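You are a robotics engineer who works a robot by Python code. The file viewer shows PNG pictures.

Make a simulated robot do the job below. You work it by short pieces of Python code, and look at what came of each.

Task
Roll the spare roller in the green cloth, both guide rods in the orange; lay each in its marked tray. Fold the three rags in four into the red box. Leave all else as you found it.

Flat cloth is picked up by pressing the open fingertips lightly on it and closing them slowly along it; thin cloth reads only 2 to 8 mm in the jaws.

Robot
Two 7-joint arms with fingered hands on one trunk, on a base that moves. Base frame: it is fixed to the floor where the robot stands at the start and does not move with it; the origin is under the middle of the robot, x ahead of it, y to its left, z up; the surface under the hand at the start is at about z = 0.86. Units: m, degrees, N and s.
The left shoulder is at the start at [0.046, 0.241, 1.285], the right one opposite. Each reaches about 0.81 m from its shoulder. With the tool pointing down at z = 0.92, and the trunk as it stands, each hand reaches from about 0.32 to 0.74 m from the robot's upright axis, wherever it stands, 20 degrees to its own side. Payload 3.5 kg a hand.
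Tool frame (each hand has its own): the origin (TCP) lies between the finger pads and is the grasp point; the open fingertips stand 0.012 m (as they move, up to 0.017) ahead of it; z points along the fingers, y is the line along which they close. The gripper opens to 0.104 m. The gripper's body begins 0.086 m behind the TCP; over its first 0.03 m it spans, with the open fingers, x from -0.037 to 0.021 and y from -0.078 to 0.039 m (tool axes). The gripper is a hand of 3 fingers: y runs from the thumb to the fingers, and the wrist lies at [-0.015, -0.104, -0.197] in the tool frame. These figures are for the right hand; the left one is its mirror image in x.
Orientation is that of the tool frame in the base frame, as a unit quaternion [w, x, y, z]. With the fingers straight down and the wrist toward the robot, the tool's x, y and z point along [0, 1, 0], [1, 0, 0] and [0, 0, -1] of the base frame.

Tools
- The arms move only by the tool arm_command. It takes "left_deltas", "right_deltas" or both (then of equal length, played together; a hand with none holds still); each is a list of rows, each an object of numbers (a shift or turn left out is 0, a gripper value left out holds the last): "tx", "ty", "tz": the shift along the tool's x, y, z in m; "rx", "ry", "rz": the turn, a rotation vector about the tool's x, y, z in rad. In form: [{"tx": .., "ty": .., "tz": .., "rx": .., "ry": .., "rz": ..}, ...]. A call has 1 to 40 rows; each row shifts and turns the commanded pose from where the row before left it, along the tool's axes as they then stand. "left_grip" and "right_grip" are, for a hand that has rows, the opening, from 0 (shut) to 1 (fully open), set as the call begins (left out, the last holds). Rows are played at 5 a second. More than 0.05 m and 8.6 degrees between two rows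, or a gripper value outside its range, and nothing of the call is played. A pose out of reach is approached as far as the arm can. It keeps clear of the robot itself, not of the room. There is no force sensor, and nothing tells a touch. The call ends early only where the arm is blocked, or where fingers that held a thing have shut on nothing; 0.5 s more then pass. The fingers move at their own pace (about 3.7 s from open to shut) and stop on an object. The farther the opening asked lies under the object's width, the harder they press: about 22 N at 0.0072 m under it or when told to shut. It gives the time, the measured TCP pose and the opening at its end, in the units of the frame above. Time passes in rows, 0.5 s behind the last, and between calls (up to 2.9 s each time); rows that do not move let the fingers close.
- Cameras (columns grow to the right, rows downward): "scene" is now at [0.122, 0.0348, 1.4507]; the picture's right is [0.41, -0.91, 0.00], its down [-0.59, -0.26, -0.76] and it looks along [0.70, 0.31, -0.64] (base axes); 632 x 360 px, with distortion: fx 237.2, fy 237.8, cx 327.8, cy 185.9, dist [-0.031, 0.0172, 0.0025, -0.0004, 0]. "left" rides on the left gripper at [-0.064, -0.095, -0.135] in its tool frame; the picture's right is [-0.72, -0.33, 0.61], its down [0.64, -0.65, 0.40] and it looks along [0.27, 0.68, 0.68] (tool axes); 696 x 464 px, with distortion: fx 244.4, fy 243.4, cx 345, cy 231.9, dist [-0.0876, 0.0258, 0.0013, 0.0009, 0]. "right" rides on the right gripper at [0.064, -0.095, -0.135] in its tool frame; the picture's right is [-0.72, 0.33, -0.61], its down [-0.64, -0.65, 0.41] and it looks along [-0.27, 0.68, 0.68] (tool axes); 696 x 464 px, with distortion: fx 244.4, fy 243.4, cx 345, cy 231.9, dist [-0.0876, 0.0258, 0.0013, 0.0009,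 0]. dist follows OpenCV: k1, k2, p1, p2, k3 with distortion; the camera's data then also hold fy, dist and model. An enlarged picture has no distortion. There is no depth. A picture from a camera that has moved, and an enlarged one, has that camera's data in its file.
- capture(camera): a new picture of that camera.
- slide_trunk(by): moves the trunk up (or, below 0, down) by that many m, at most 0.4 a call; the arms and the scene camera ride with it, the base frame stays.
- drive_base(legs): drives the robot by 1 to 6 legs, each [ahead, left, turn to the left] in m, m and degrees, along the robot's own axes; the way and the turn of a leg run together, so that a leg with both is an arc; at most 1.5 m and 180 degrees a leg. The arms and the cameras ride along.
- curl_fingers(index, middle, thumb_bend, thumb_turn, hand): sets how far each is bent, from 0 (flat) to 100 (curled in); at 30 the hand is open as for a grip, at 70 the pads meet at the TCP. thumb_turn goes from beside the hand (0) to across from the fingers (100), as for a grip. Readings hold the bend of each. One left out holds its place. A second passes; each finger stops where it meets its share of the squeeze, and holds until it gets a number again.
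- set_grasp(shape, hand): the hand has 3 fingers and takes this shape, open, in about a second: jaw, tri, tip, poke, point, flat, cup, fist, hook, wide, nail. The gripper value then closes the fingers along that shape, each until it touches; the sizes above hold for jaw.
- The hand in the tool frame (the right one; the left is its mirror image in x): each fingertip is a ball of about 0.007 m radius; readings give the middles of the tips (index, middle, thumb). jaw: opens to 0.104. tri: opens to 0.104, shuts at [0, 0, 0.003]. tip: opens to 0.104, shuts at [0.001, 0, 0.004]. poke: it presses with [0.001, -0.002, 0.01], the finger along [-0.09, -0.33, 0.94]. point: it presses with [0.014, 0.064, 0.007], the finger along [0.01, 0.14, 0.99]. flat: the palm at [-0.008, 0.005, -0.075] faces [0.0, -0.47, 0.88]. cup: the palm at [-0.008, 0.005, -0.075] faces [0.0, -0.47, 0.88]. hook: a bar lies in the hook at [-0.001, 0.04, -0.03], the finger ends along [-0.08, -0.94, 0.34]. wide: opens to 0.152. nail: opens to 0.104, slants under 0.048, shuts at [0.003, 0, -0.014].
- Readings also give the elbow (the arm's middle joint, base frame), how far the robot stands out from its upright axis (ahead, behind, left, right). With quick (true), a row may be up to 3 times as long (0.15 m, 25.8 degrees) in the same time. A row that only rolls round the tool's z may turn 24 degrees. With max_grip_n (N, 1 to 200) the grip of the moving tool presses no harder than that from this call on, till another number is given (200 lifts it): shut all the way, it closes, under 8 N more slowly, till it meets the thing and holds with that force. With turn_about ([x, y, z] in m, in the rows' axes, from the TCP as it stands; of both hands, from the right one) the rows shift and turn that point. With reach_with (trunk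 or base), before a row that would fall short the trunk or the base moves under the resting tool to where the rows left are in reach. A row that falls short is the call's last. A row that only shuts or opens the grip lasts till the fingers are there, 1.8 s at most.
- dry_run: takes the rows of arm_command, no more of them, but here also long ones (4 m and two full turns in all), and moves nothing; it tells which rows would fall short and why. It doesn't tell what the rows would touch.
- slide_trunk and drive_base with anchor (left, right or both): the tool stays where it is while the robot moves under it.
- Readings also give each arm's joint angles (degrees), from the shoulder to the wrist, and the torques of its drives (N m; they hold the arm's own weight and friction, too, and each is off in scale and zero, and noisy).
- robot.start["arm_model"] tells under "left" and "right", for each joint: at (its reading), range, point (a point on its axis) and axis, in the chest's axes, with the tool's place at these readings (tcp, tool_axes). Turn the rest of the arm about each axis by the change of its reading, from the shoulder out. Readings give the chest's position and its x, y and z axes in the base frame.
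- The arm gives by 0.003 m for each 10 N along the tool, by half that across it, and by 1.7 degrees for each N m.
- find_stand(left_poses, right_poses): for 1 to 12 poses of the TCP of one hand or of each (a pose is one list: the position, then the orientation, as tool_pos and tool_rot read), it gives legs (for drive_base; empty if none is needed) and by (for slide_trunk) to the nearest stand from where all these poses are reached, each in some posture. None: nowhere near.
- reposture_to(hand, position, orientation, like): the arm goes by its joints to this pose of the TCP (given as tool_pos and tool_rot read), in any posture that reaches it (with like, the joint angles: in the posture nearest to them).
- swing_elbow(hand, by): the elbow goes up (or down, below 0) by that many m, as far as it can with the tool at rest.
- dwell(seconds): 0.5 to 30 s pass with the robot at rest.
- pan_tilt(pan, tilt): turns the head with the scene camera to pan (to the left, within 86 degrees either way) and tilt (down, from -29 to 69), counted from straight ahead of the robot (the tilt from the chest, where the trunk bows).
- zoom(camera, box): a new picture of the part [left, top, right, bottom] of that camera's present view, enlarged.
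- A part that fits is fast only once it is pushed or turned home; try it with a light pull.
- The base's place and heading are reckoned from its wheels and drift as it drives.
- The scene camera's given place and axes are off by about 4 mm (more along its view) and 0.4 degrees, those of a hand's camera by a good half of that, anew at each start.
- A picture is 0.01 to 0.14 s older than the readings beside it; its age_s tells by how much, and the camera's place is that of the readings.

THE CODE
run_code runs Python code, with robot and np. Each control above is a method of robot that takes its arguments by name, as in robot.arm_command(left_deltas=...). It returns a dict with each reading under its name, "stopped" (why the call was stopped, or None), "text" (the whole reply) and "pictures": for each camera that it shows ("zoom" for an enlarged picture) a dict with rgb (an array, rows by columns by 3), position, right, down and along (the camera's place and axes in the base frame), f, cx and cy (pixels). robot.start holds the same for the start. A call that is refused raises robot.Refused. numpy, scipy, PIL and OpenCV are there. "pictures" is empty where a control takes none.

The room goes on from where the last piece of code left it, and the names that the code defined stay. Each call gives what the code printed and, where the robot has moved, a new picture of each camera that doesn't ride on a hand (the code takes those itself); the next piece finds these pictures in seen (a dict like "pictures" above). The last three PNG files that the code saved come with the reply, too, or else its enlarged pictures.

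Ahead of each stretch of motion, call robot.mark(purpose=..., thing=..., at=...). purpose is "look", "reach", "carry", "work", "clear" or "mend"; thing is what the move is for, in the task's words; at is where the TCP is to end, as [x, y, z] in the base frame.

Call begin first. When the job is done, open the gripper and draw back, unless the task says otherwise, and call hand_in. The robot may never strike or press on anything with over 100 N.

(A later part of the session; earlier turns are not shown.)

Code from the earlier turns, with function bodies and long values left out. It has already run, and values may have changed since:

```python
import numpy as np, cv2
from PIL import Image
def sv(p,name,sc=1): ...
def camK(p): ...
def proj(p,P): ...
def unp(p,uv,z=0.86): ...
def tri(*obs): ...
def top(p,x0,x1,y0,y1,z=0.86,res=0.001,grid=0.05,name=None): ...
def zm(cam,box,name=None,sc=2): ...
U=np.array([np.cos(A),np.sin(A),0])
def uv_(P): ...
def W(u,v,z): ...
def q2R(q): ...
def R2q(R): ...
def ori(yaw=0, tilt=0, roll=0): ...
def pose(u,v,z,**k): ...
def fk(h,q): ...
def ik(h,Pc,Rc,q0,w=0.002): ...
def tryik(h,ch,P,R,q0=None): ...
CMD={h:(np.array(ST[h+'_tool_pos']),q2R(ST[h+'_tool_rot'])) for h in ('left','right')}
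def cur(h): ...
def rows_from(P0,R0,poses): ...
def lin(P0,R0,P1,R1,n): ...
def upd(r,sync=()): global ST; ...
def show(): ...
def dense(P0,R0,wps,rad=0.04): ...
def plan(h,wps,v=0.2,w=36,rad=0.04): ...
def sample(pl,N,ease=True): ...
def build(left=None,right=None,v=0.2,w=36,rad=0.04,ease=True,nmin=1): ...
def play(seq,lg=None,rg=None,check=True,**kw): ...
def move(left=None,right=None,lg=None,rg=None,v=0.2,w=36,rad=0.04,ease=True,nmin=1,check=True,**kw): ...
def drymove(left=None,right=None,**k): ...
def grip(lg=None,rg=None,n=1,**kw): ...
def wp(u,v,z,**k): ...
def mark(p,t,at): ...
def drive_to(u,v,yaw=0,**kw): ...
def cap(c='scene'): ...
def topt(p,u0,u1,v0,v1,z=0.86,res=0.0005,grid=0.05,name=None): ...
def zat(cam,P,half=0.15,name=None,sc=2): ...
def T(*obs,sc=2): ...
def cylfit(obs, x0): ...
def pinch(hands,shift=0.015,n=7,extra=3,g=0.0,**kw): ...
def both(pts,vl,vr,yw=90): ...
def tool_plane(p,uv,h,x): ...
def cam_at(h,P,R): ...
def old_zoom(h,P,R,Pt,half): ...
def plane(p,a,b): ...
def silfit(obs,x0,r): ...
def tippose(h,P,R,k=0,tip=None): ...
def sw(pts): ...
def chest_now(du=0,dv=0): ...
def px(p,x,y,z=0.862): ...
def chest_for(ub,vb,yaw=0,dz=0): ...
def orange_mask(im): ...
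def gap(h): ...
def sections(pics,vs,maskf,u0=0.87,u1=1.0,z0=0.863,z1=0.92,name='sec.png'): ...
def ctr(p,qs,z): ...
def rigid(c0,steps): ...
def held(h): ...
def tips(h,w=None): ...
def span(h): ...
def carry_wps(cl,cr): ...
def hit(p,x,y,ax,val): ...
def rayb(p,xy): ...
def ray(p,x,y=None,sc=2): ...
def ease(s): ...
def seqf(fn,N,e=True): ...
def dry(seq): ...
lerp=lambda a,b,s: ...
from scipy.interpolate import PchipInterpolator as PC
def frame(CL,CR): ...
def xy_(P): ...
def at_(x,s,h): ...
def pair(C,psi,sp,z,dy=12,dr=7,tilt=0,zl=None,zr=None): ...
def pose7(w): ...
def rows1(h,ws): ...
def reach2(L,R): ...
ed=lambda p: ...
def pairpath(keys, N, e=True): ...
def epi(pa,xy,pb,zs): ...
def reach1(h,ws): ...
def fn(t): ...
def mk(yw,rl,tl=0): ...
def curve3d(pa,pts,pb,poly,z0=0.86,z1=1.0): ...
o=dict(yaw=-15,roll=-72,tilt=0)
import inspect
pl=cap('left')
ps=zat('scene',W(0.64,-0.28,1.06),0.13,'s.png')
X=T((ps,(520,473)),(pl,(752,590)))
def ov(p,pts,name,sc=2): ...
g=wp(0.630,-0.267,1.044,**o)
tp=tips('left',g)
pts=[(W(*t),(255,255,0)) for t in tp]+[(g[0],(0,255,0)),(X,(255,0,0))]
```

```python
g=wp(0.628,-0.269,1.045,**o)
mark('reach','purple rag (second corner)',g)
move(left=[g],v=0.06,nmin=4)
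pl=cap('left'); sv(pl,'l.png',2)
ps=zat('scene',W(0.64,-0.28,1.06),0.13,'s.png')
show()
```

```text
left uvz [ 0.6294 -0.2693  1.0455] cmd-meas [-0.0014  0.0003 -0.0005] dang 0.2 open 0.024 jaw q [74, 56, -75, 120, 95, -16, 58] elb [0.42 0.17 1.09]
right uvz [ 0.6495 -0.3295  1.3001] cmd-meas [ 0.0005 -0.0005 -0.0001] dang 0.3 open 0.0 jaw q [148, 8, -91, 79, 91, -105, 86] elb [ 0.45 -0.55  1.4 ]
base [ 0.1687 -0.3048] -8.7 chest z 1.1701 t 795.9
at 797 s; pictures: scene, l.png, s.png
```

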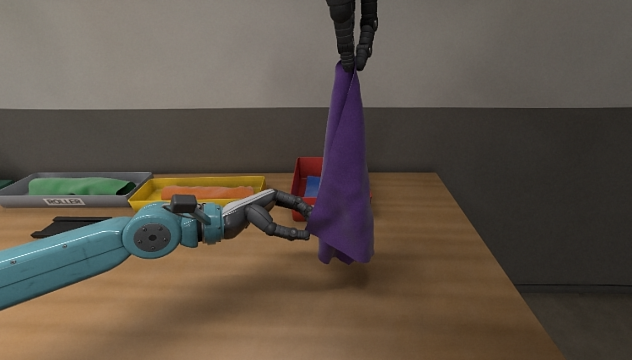

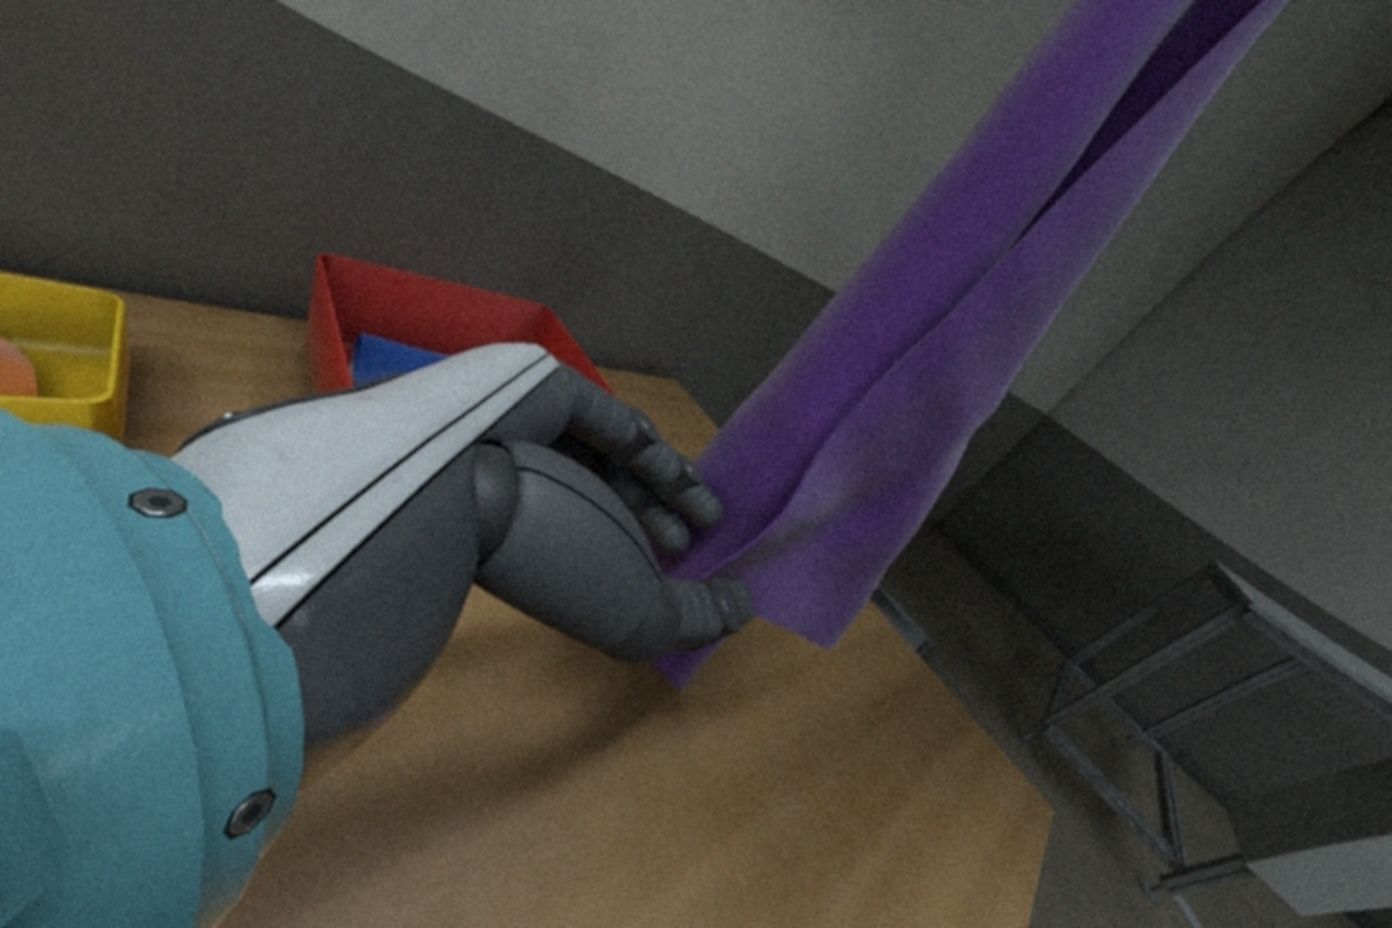

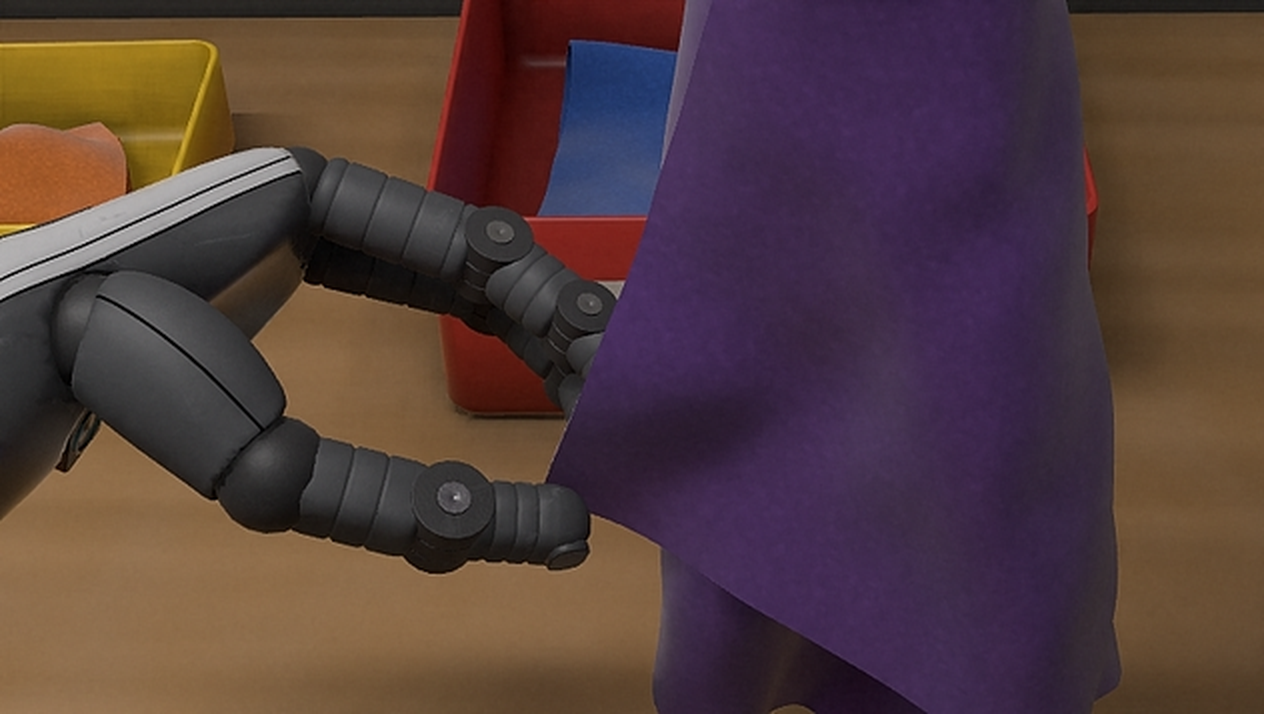

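```python
g2=wp(0.6255,-0.272,1.044,**o)
mark('reach','purple rag (second corner)',g2)
P0,R0=CMD['left']
seq={'left':[(lerp(P0,g2[0],min(1,(i+1)/4)),R0) for i in range(7)]}
play(seq,lg=0.0,check=False)
pl=cap('left'); sv(pl,'l.png',2)
ps=zat('scene',W(0.64,-0.28,1.06),0.09,'s.png')
zl=zat('left',cur('left')[0],0.06,'lz.png')
show()
```

```text
left uvz [ 0.6269 -0.2723  1.0441] cmd-meas [-0.0014  0.0003 -0.0001] dang 0.2 open 0.0 jaw q [74, 56, -76, 120, 92, -16, 61] elb [0.42 0.17 1.09]
right uvz [ 0.6495 -0.3294  1.2999] cmd-meas [ 0.0005 -0.0006  0.0001] dang 0.3 open 0.0 jaw q [148, 8, -91, 79, 91, -105, 86] elb [ 0.45 -0.55  1.4 ]
base [ 0.1687 -0.3048] -8.7 chest z 1.1701 t 800.4
at 801 s; pictures: scene, l.png, s.png, lz.png
```

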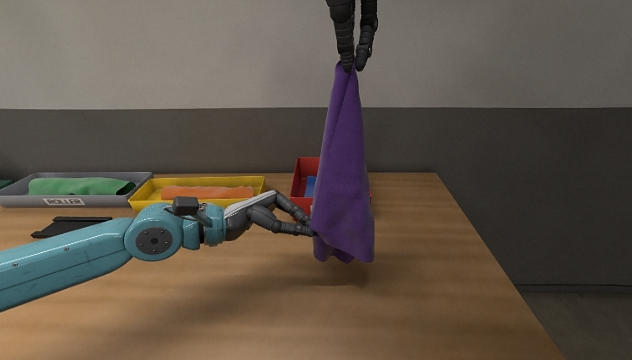

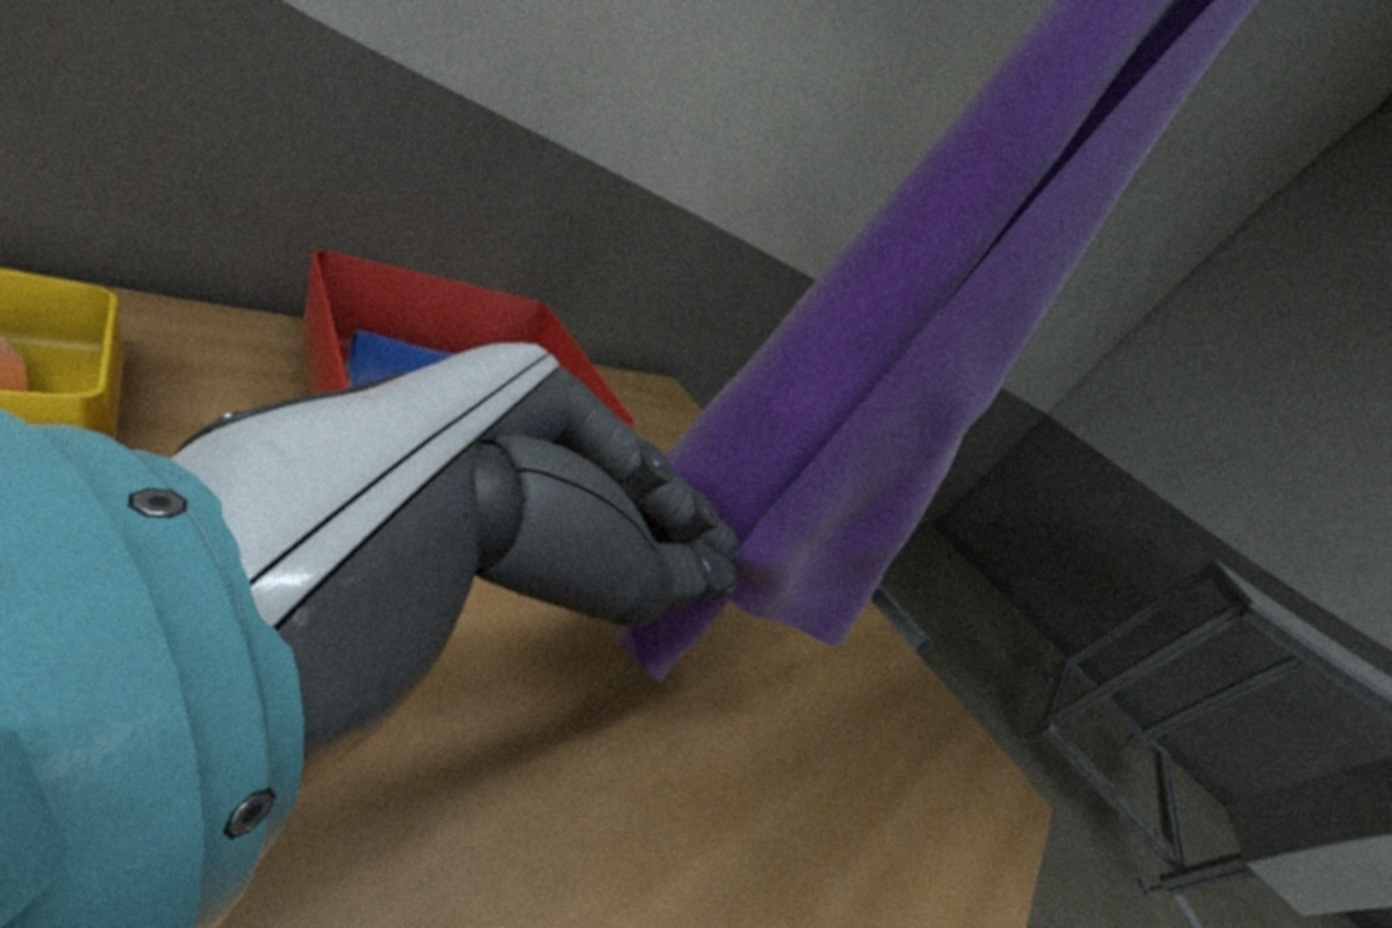

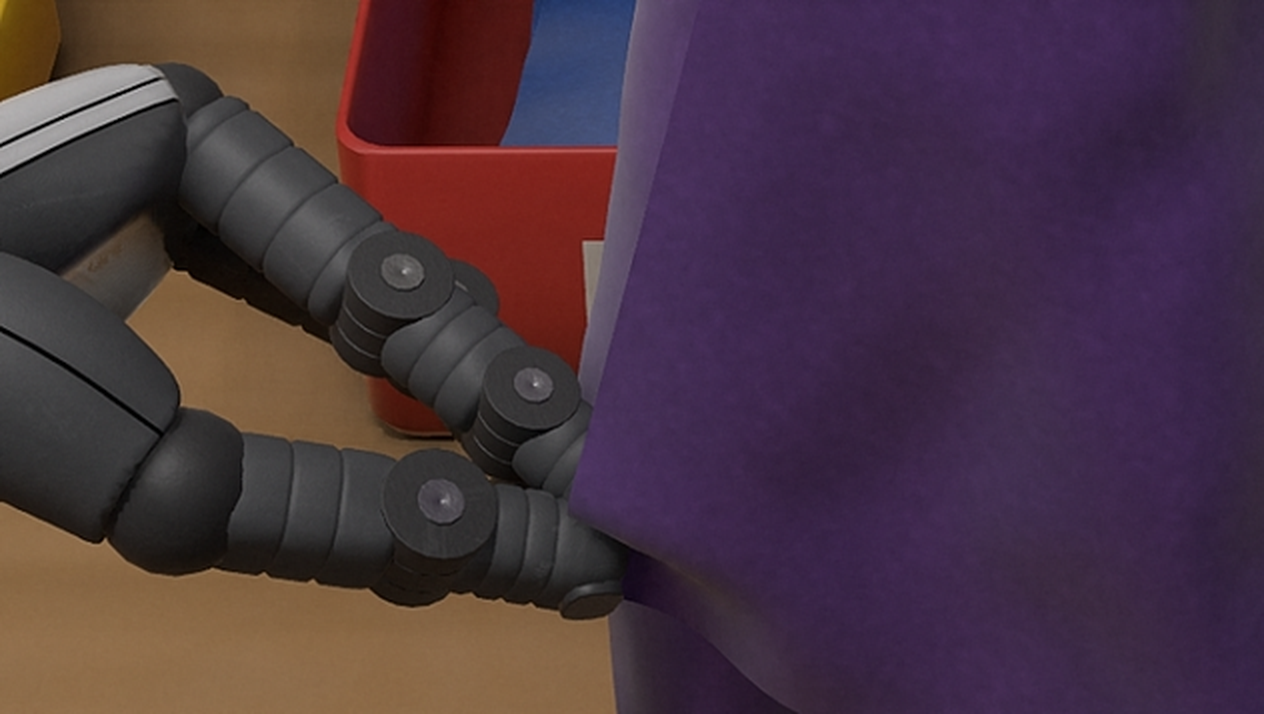

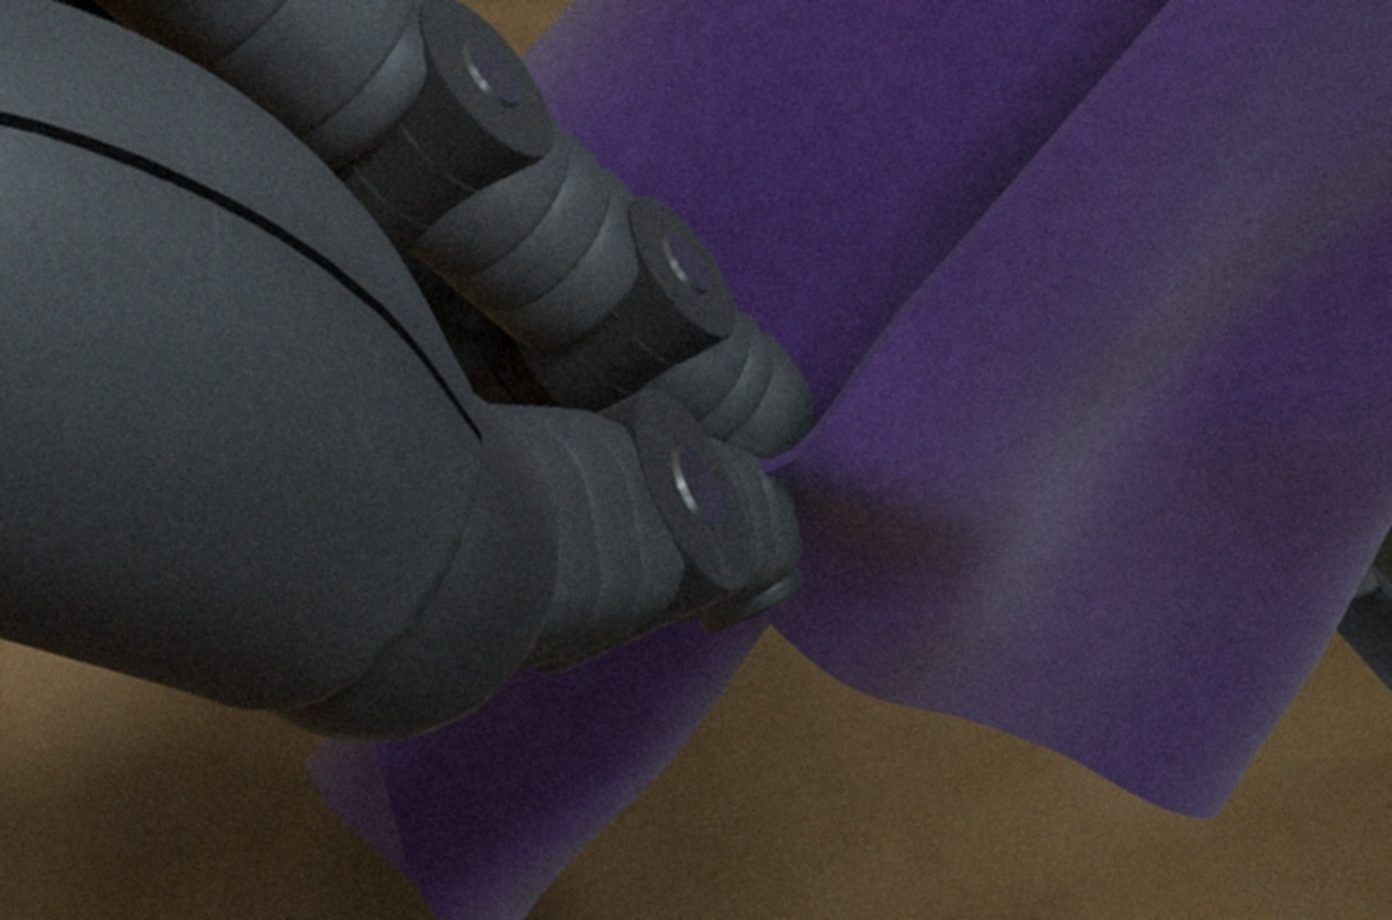

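```python
L0=uv_(CMD['left'][0]); R0=uv_(CMD['right'][0]); D0=np.linalg.norm(L0-R0); print(L0,R0,D0)
n0=(L0-R0)/D0; n1=np.array([-1,1,0])/np.sqrt(2)
om=np.arccos(n0@n1); print(np.degrees(om))
Dn=0.257
R1=np.array([0.682,-0.640,1.178]); 
def spread(s):
    n=(np.sin((1-s)*om)*n0+np.sin(s*om)*n1)/np.sin(om)
    D=D0+(Dn-D0)*s
    sx=s*s*(3-2*s)*0.5+0.5*s
    Rp=lerp(R0,R1,sx); Rp[2]=R0[2]+(R1[2]-R0[2])*s**2.8
    Lp=Rp+n*D
    return {'left':wp(*Lp,yaw=-15+25*s,roll=-72+62*s,tilt=0),'right':wp(*Rp,yaw=-20-45*s,tilt=8-5*s)}
for s in np.linspace(0,1,6):
    a=spread(s); print(round(s,2),uv_(a['left'][0]),uv_(a['right'][0]))
seq=seqf(spread,24)
print(dry(seq))
```

```text
[ 0.6255 -0.272   1.044 ] [ 0.65 -0.33  1.3 ] 0.2636290006808811
77.21566742298748
0.0 [ 0.6255 -0.272   1.044 ] [ 0.65 -0.33  1.3 ]
0.2 [ 0.5822 -0.2743  1.0685] [ 0.6549 -0.3771  1.2987]
0.4 [ 0.5469 -0.3068  1.1027] [ 0.662  -0.4466  1.2906]
0.6 [ 0.5211 -0.3572  1.1381] [ 0.67   -0.5234  1.2708]
0.8 [ 0.5055 -0.4123  1.1662] [ 0.6771 -0.5929  1.2347]
1.0 [ 0.5003 -0.4583  1.178 ] [ 0.682 -0.64   1.178]
every row is in reach
left fingertips at the last pose, as now bent (base frame): [[0.424, -0.537, 1.175], [0.421, -0.522, 1.174], [0.416, -0.531, 1.175]]
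right fingertips at the last pose, as now bent (base frame): [[0.581, -0.741, 1.174], [0.561, -0.739, 1.176], [0.573, -0.733, 1.175]]
at 801 s; pictures: scene
```

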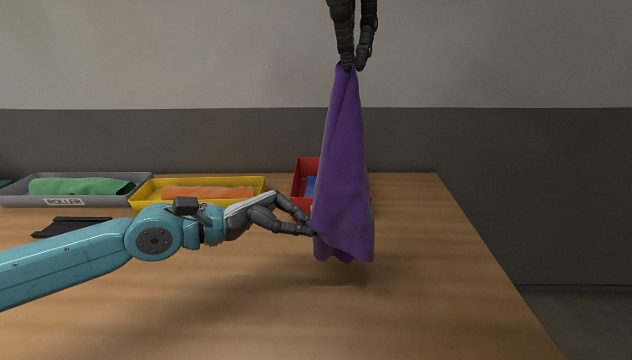

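```python
mark('work','purple rag (spread between both hands)',seq['left'][-1])
play({h:s[:12] for h,s in seq.items()})
pl=cap('left'); sv(pl,'l.png',1)
ps=cap('scene'); sv(ps,'s.png',2)
show()
```

```text
left uvz [ 0.5335 -0.3297  1.1207] cmd-meas [-0.0008 -0.0009  0.    ] dang 0.2 open 0.0 jaw q [102, 32, -68, 142, 61, -81, 123] elb [0.51 0.08 1.19]
right uvz [ 0.6652 -0.4844  1.2828] cmd-meas [ 0.0008 -0.0006 -0.0003] dang 0.1 open 0.0 jaw q [151, 25, -101, 88, 92, -111, 93] elb [ 0.43 -0.64  1.39]
base [ 0.1687 -0.3048] -8.7 chest z 1.1699 t 803.9
at 804 s; pictures: scene, l.png, s.png
```

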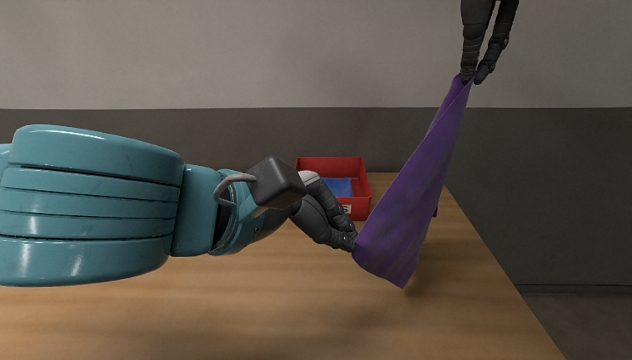

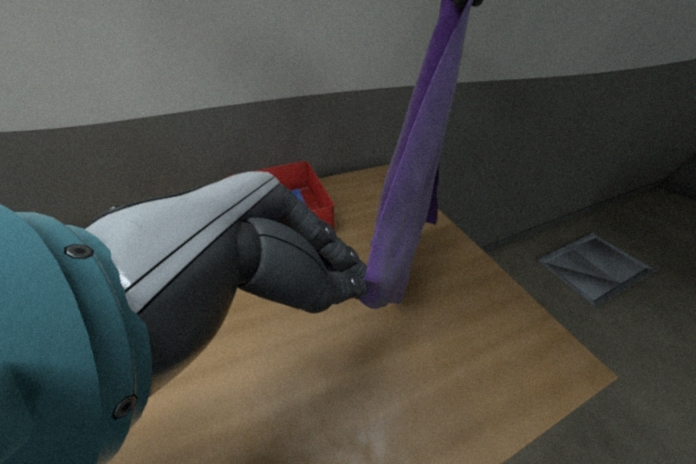

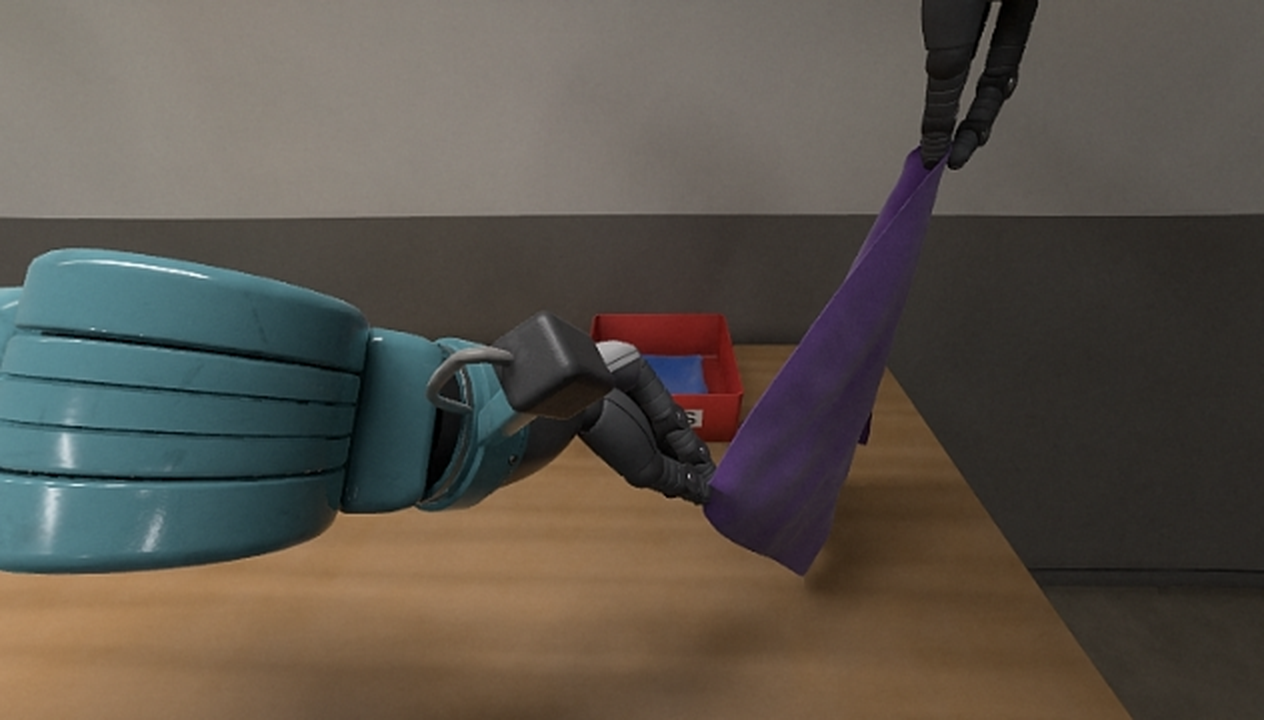

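```python
play({h:s[12:] for h,s in seq.items()})
mark('look','purple rag',CMD['left'])
upd(robot.pan_tilt(pan=-20,tilt=52))
pl=cap('left'); sv(pl,'l.png',2)
pr=cap('right'); sv(pr,'r.png',2)
ps=cap('scene'); sv(ps,'s.png',2)
show()
```

```text
left uvz [ 0.5011 -0.4575  1.178 ] cmd-meas [-0.0008 -0.0008  0.    ] dang 0.4 open 0.0 jaw q [144, -12, -82, 93, 96, -94, 120] elb [ 0.45 -0.15  1.37]
right uvz [ 0.6815 -0.6396  1.1792] cmd-meas [ 0.0005 -0.0004 -0.0012] dang 0.2 open 0.0 jaw q [148, 43, -119, 98, 86, -107, 106] elb [ 0.42 -0.73  1.34]
base [ 0.1687 -0.3048] -8.7 chest z 1.1693 t 811.6
at 812 s; pictures: scene, l.png, r.png, s.png
```

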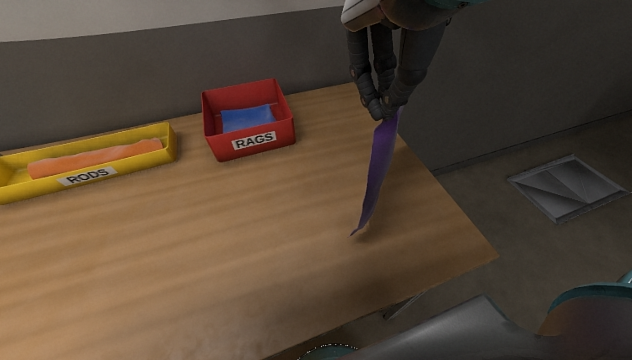

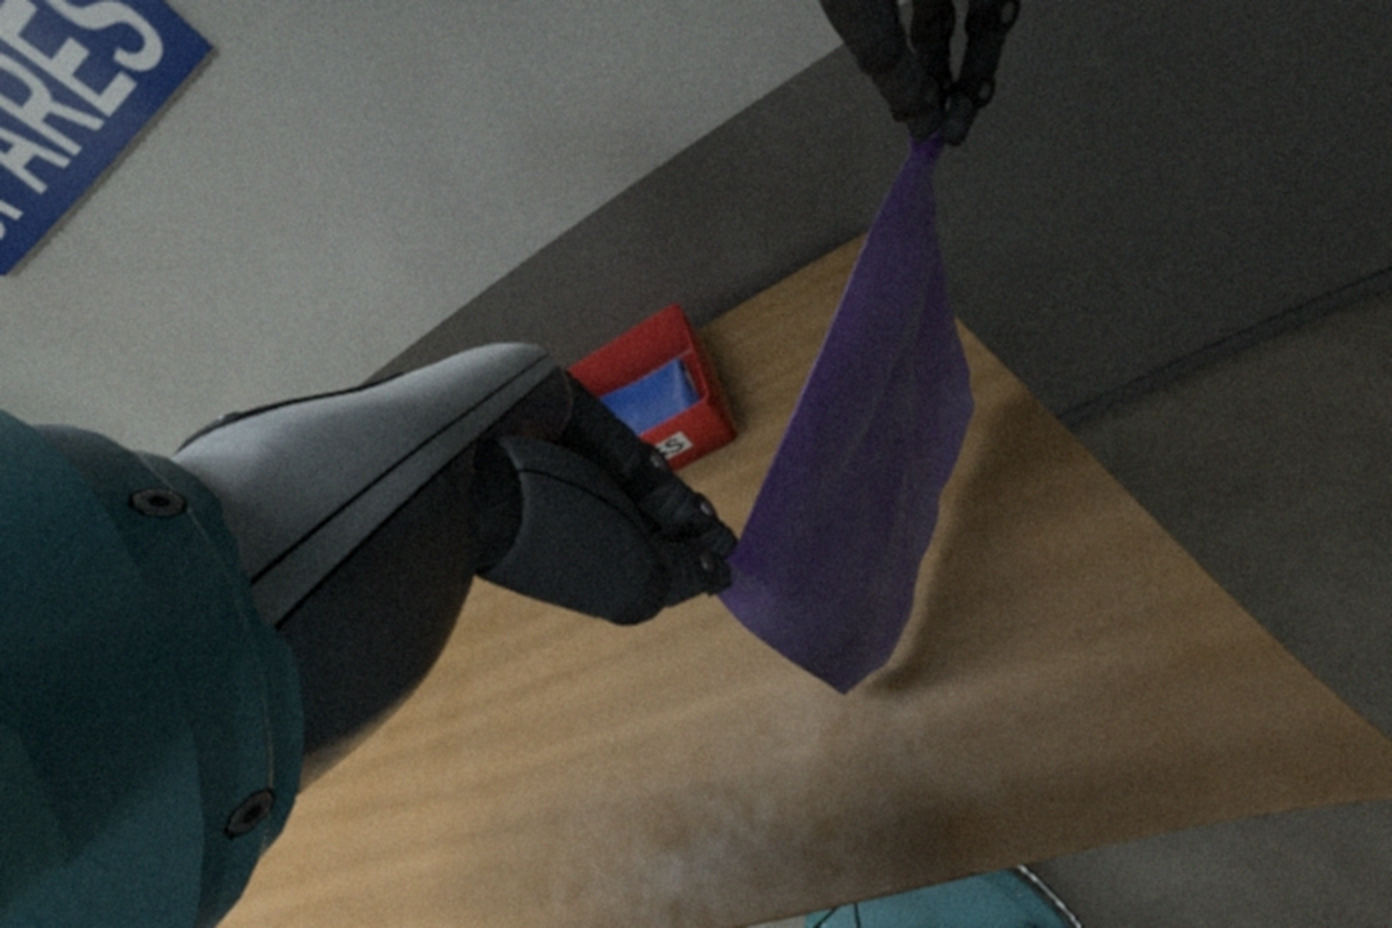

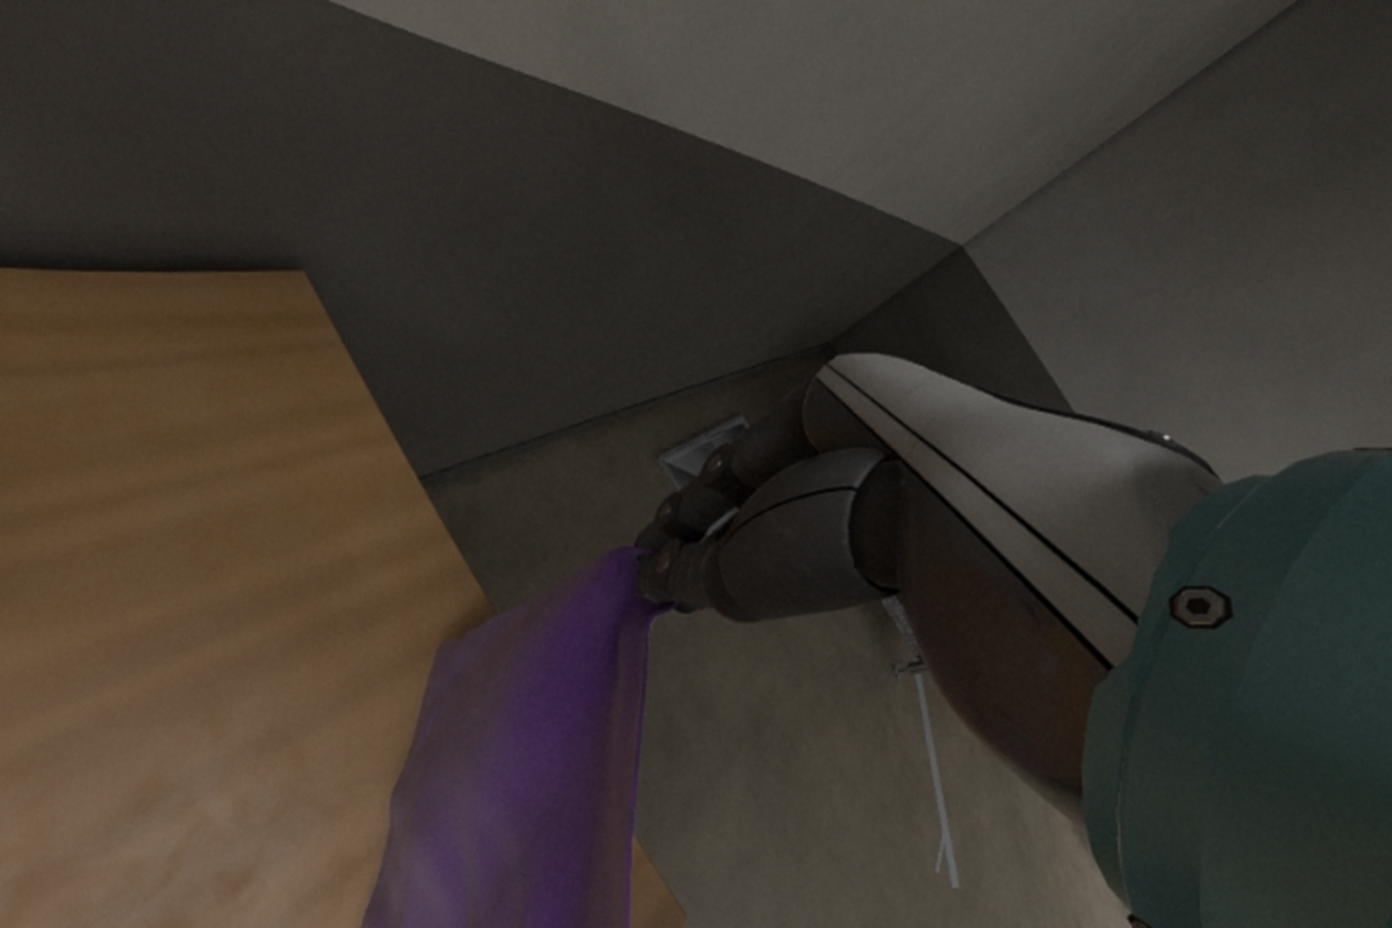

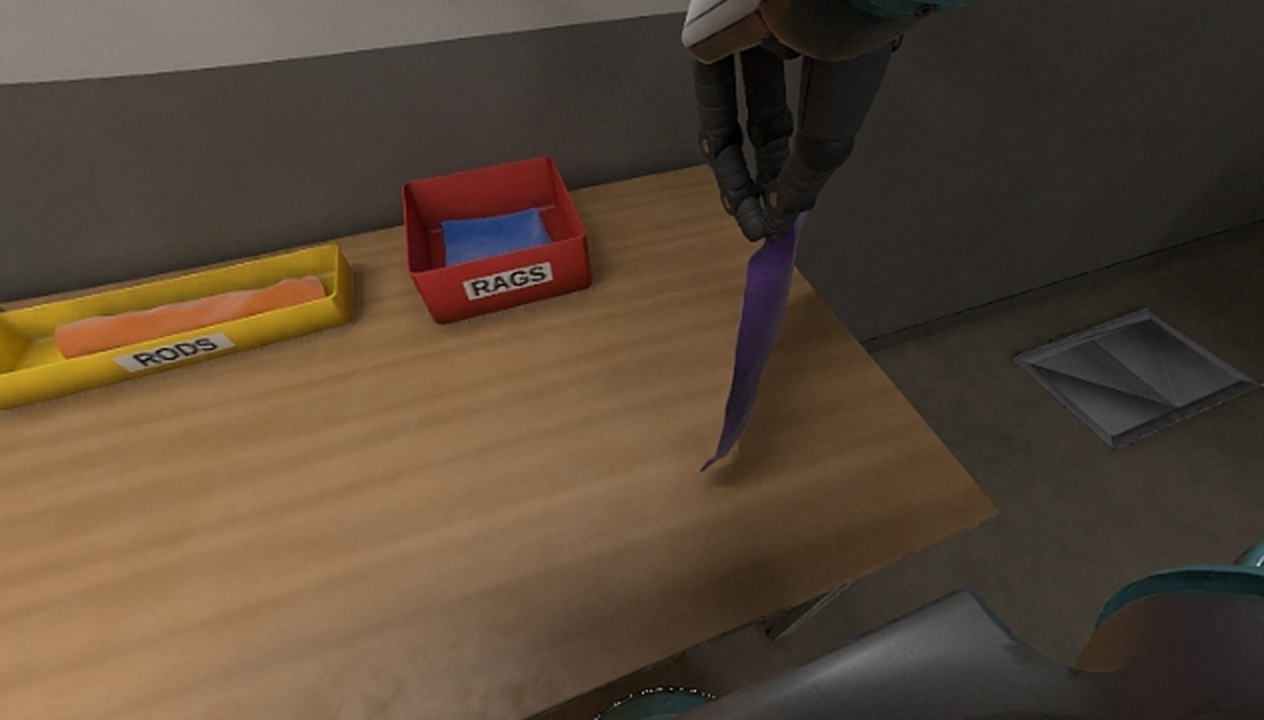

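```python
A=T((pl,(845,692)),(ps,(700,473)))
B=T((pl,(973,408)),(pr,(441,643)))
CL,e_,d_=frame(uv_(CMD['left'][0]),uv_(CMD['right'][0]))
print(CL,e_,d_)
for P in (A,B): print(xy_(uv_(P)), uv_(P)[2])
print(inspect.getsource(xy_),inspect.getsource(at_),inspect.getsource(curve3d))
zl=zat('left',(A+B)/2,0.2,'l.png'); zs=zat('scene',A,0.2,'s.png'); zr=zat('right',(A+B)/2,0.25,'r.png')
```

```text
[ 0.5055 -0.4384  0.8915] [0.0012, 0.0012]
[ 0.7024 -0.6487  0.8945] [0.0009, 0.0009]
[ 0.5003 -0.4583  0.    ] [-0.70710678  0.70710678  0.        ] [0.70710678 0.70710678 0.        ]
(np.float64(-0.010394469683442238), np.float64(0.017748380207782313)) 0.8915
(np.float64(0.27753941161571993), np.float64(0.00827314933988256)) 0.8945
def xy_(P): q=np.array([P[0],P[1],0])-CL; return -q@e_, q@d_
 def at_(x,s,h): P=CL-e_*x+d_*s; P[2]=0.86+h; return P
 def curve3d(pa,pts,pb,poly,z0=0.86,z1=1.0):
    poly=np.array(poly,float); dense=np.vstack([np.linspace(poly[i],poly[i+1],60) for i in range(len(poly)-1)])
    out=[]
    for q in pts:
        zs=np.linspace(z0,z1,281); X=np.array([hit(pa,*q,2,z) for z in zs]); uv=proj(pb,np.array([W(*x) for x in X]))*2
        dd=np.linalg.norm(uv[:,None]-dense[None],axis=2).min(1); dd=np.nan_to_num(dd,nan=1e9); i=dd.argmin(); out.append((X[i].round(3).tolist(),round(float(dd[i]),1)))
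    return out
at 812 s; pictures: l.png, s.png, r.png
```

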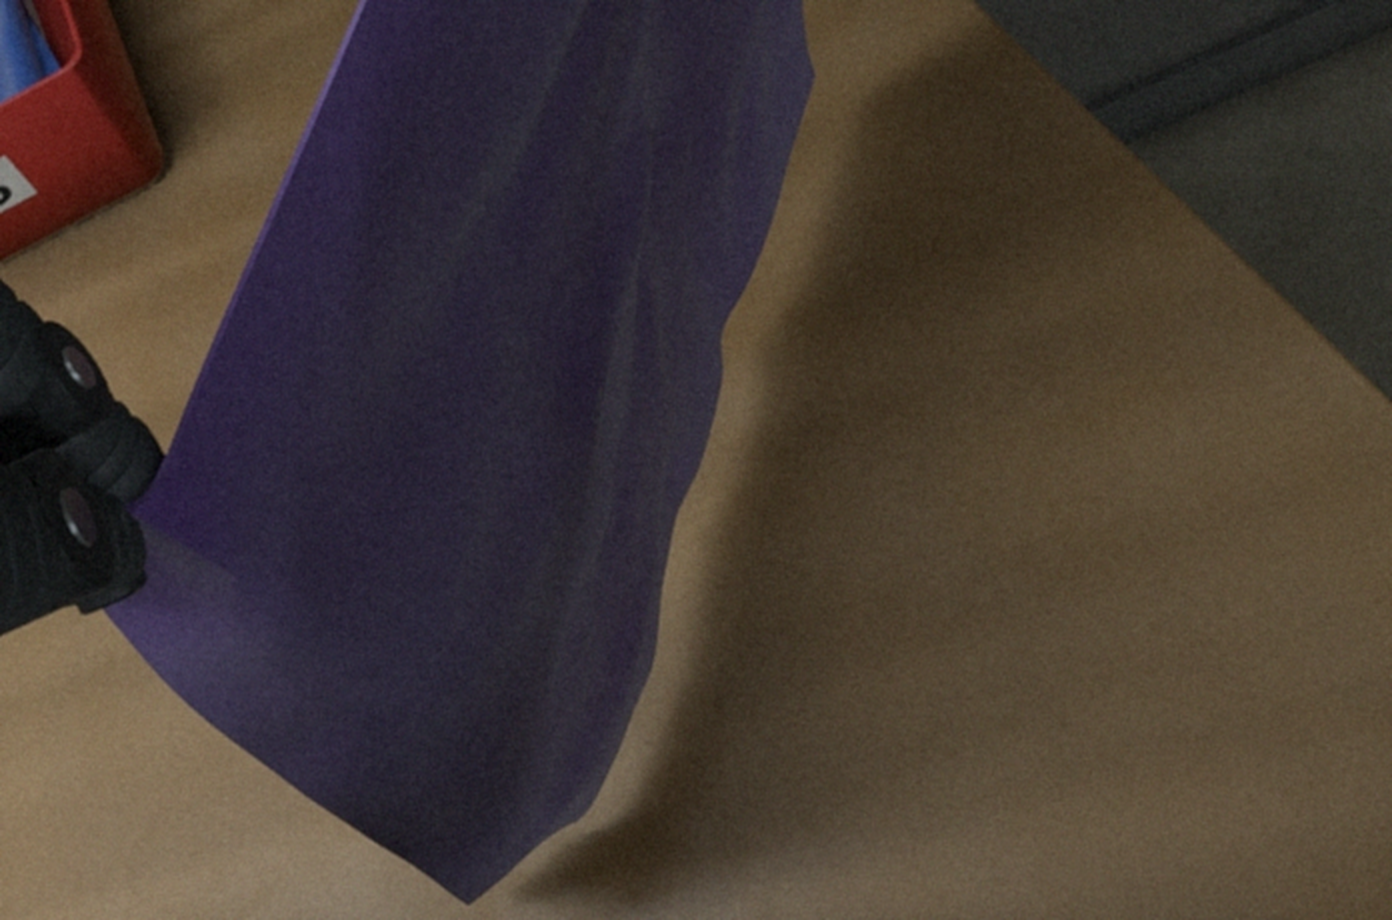

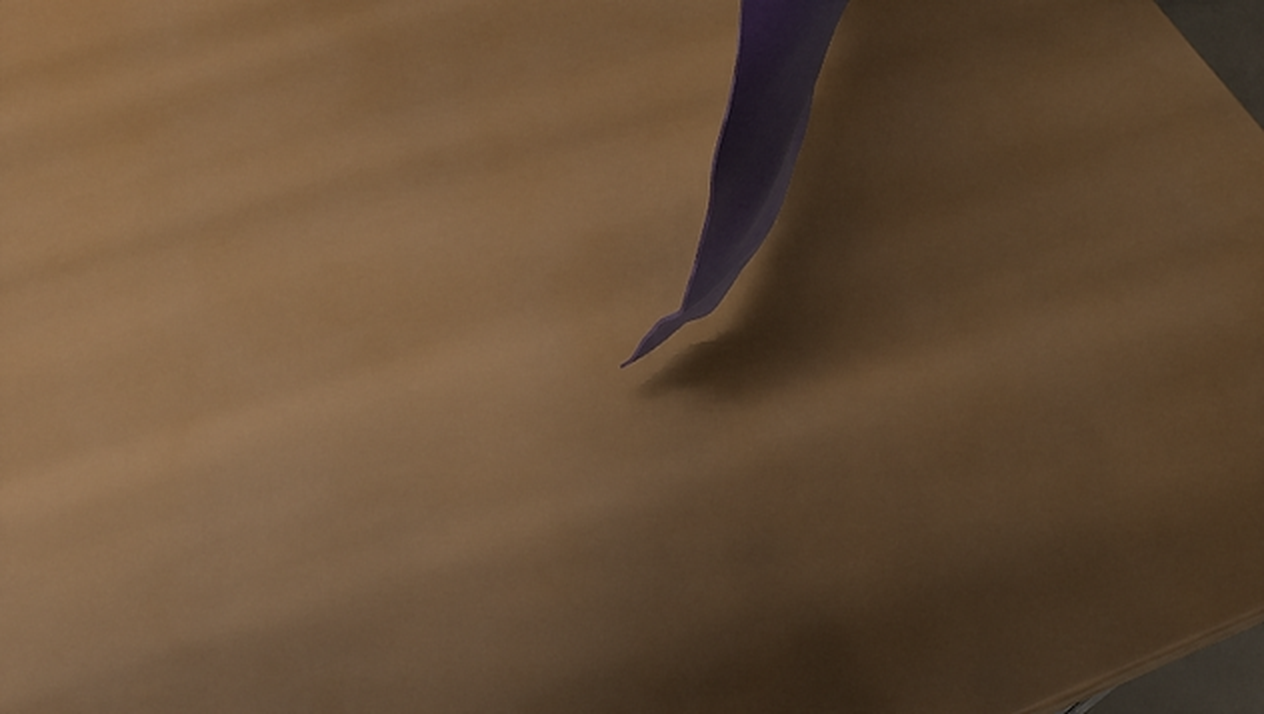

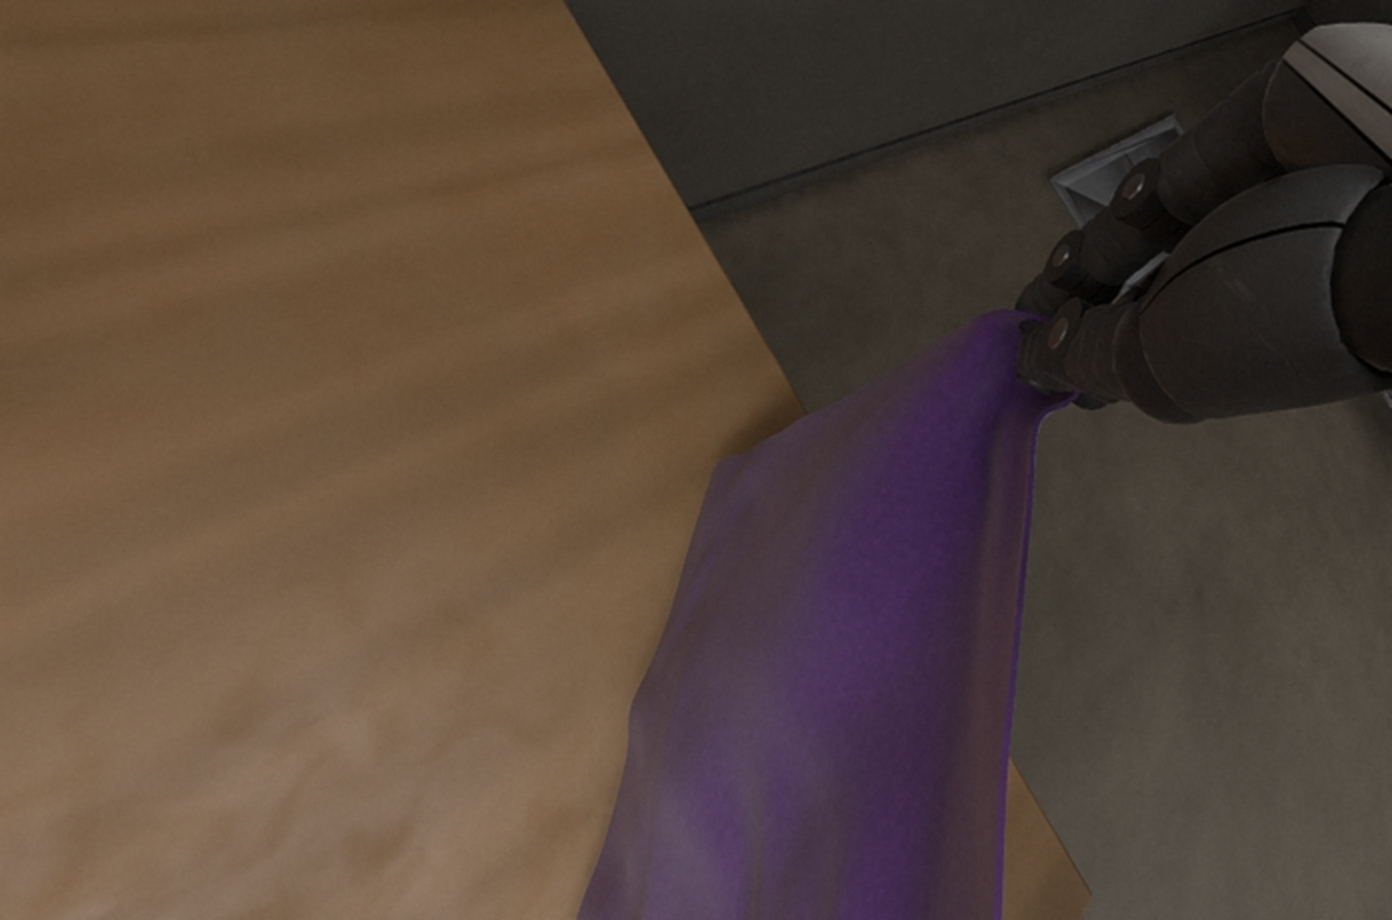

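```python
def passf(keys):
    # keys rows: t, s, h, yawL, rollL, tiltL, yawR, rollR, tiltR, xL, xR
    k=np.array(keys,float); f=PC(k[:,0],k[:,1:])
    def fn(t):
        s,h,yl,rl,tl,yr,rr,tr,xl,xr=f(t)
        return {'left':wp(*at_(xl,s,h),yaw=yl,roll=rl,tilt=tl),'right':wp(*at_(xr,s,h),yaw=yr,roll=rr,tilt=tr)}
    return fn
for yl in (20,28,36,45):
    k1=[(0,0,.318,10,-10,0,-65,0,3,0,.257),(.22,.010,.293,10+(yl-10)*.7,-10,0,-65,0,3,0,.257),(.45,.03,.2835,yl,-10,0,-65,0,3,0,.257),(.72,.056,.277,yl,-10,0,-65,0,3,0,.257),(1,.086,.266,yl-3,-10,0,-65,0,3,0,.257)]
    sq=seqf(passf(k1),14); print(yl,dry(sq)[:300].split('\n')[0])
print([j['range'] for j in robot.start['arm_model']['left']['joints']] if 'joints' in robot.start['arm_model']['left'] else robot.start['arm_model']['left'])
```

```text
Traceback (most recent call last):
  File "code300", line 11, in <module>
    sq=seqf(passf(k1),14); print(yl,dry(sq)[:300].split('\n')[0])
                                    ~~~^^^^
  File "code221", line 9, in dry
    return robot.dry_run(**{h+'_deltas':rows_from(*CMD[h],s[:40]) for h,s in seq.items()})['text']
                                        ~~~~~~~~~^^^^^^^^^^^^^^^^
  File "code9", line 10, in rows_from
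    rows.append(dict(tx=float(d[0]),ty=float(d[1]),tz=float(d[2]),rx=float(rv[0]),ry=float(rv[1]),rz=float(rv[2])))
                                                                     ~~~~~^^^^^^^
TypeError: only length-1 arrays can be converted to Python scalars
at 812 s; pictures: none, as the robot has not moved
```

```python
cA,cB=A,B
A=float(np.arctan2(U[1],U[0])); print(np.degrees(A))
print(np.degrees((CMD['left'][1].inv()*ori(yaw=10,roll=-10,tilt=0)).magnitude()), np.degrees((CMD['right'][1].inv()*ori(yaw=-65,roll=0,tilt=3)).magnitude()))
for yl in (20,28,36,45):
    k1=[(0,0,.318,10,-10,0,-65,0,3,0,.257),(.22,.010,.293,10+(yl-10)*.7,-10,0,-65,0,3,0,.257),(.45,.03,.2835,yl,-10,0,-65,0,3,0,.257),(.72,.056,.277,yl,-10,0,-65,0,3,0,.257),(1,.086,.266,yl-3,-10,0,-65,0,3,0,.257)]
    sq=seqf(passf(k1),14); print(yl,dry(sq)[:400].split('\n')[0])
am=robot.start['arm_model']['left']; print(am if not isinstance(am,dict) else {k:(v if k!='joints' else [j['range'] for j in v]) for k,v in am.items()})
```

```text
-9.0
0.0 0.0
20 every row is in reach
28 every row is in reach
36 every row is in reach
45 every row is in reach
{'at': [25.91, 40.21, -3.78, 118.55, 37.37, -94.93, 20.85], 'range': [[-66.0, 170.0], [-23.0, 147.0], [-147.0, 147.0], [2.0, 144.0], [-164.0, 164.0], [-115.0, 115.0], [-172.0, 172.0]], 'point': [[0.02, 0.1735, 0.0], [0.02, 0.2405, 0.0], [0.0502, 0.2989, -0.0622], [0.147, 0.4338, -0.1958], [0.2254, 0.4179, -0.1473], [0.3476, 0.3512, -0.019], [0.3838, 0.3511, -0.0604]], 'axis': [[0.0, -1.0, 0.0], [0.8995, 0.0, 0.4369], [-0.3337, -0.6456, 0.687], [0.2221, -0.762, -0.6083], [-0.6453, 0.3528, -0.6776], [-0.2671, -0.9352, -0.2325], [-0.6576, 0.0006, 0.7533]], 'slides': [False, False, False, False, False, False, False], 'tcp': [0.466, 0.3359, -0.2082], 'tool_axes':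 [[-0.001, 1.0, -0.0016], [0.9974, 0.0011, 0.0719], [0.0719, -0.0016, -0.9974]]}
at 812 s; pictures: scene
```

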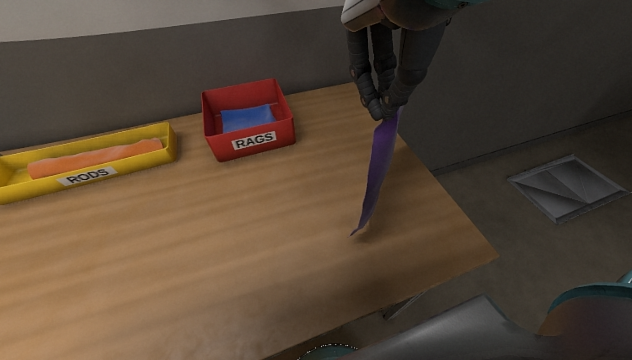

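```python
yl=30
k1=[(0,0,.318,10,-10,0,-65,0,3,0,.257),(.26,.008,.294,26,-10,0,-65,0,3,0,.257),(.48,.028,.284,yl,-10,0,-65,0,3,0,.257),(.74,.054,.2775,yl,-10,0,-65,0,3,0,.257),(1,.084,.266,yl-3,-10,0,-65,0,3,0,.257)]
sq=seqf(passf(k1),15)
mark('work','purple rag (lay the lower half on the table)',sq['left'][-1])
play(sq)
zl_=zat('left',W(0.6,-0.53,0.87),0.2,'l.png'); zs_=zat('scene',W(0.6,-0.53,0.87),0.22,'s.png'); zr_=zat('right',W(0.65,-0.58,0.87),0.25,'r.png')
show()
```

```text
left uvz [ 0.5608 -0.3987  1.1263] cmd-meas [-0.0011 -0.0002 -0.0003] dang 0.4 open 0.0 jaw q [141, -7, -94, 99, 96, -92, 132] elb [ 0.47 -0.13  1.36]
right uvz [ 0.7413 -0.5803  1.127 ] cmd-meas [ 0.0001 -0.0003 -0.001 ] dang 0.2 open 0.0 jaw q [136, 30, -117, 87, 85, -102, 110] elb [ 0.47 -0.67  1.32]
base [ 0.1687 -0.3048] -8.7 chest z 1.1701 t 815.5
at 816 s; pictures: scene, l.png, s.png, r.png
```

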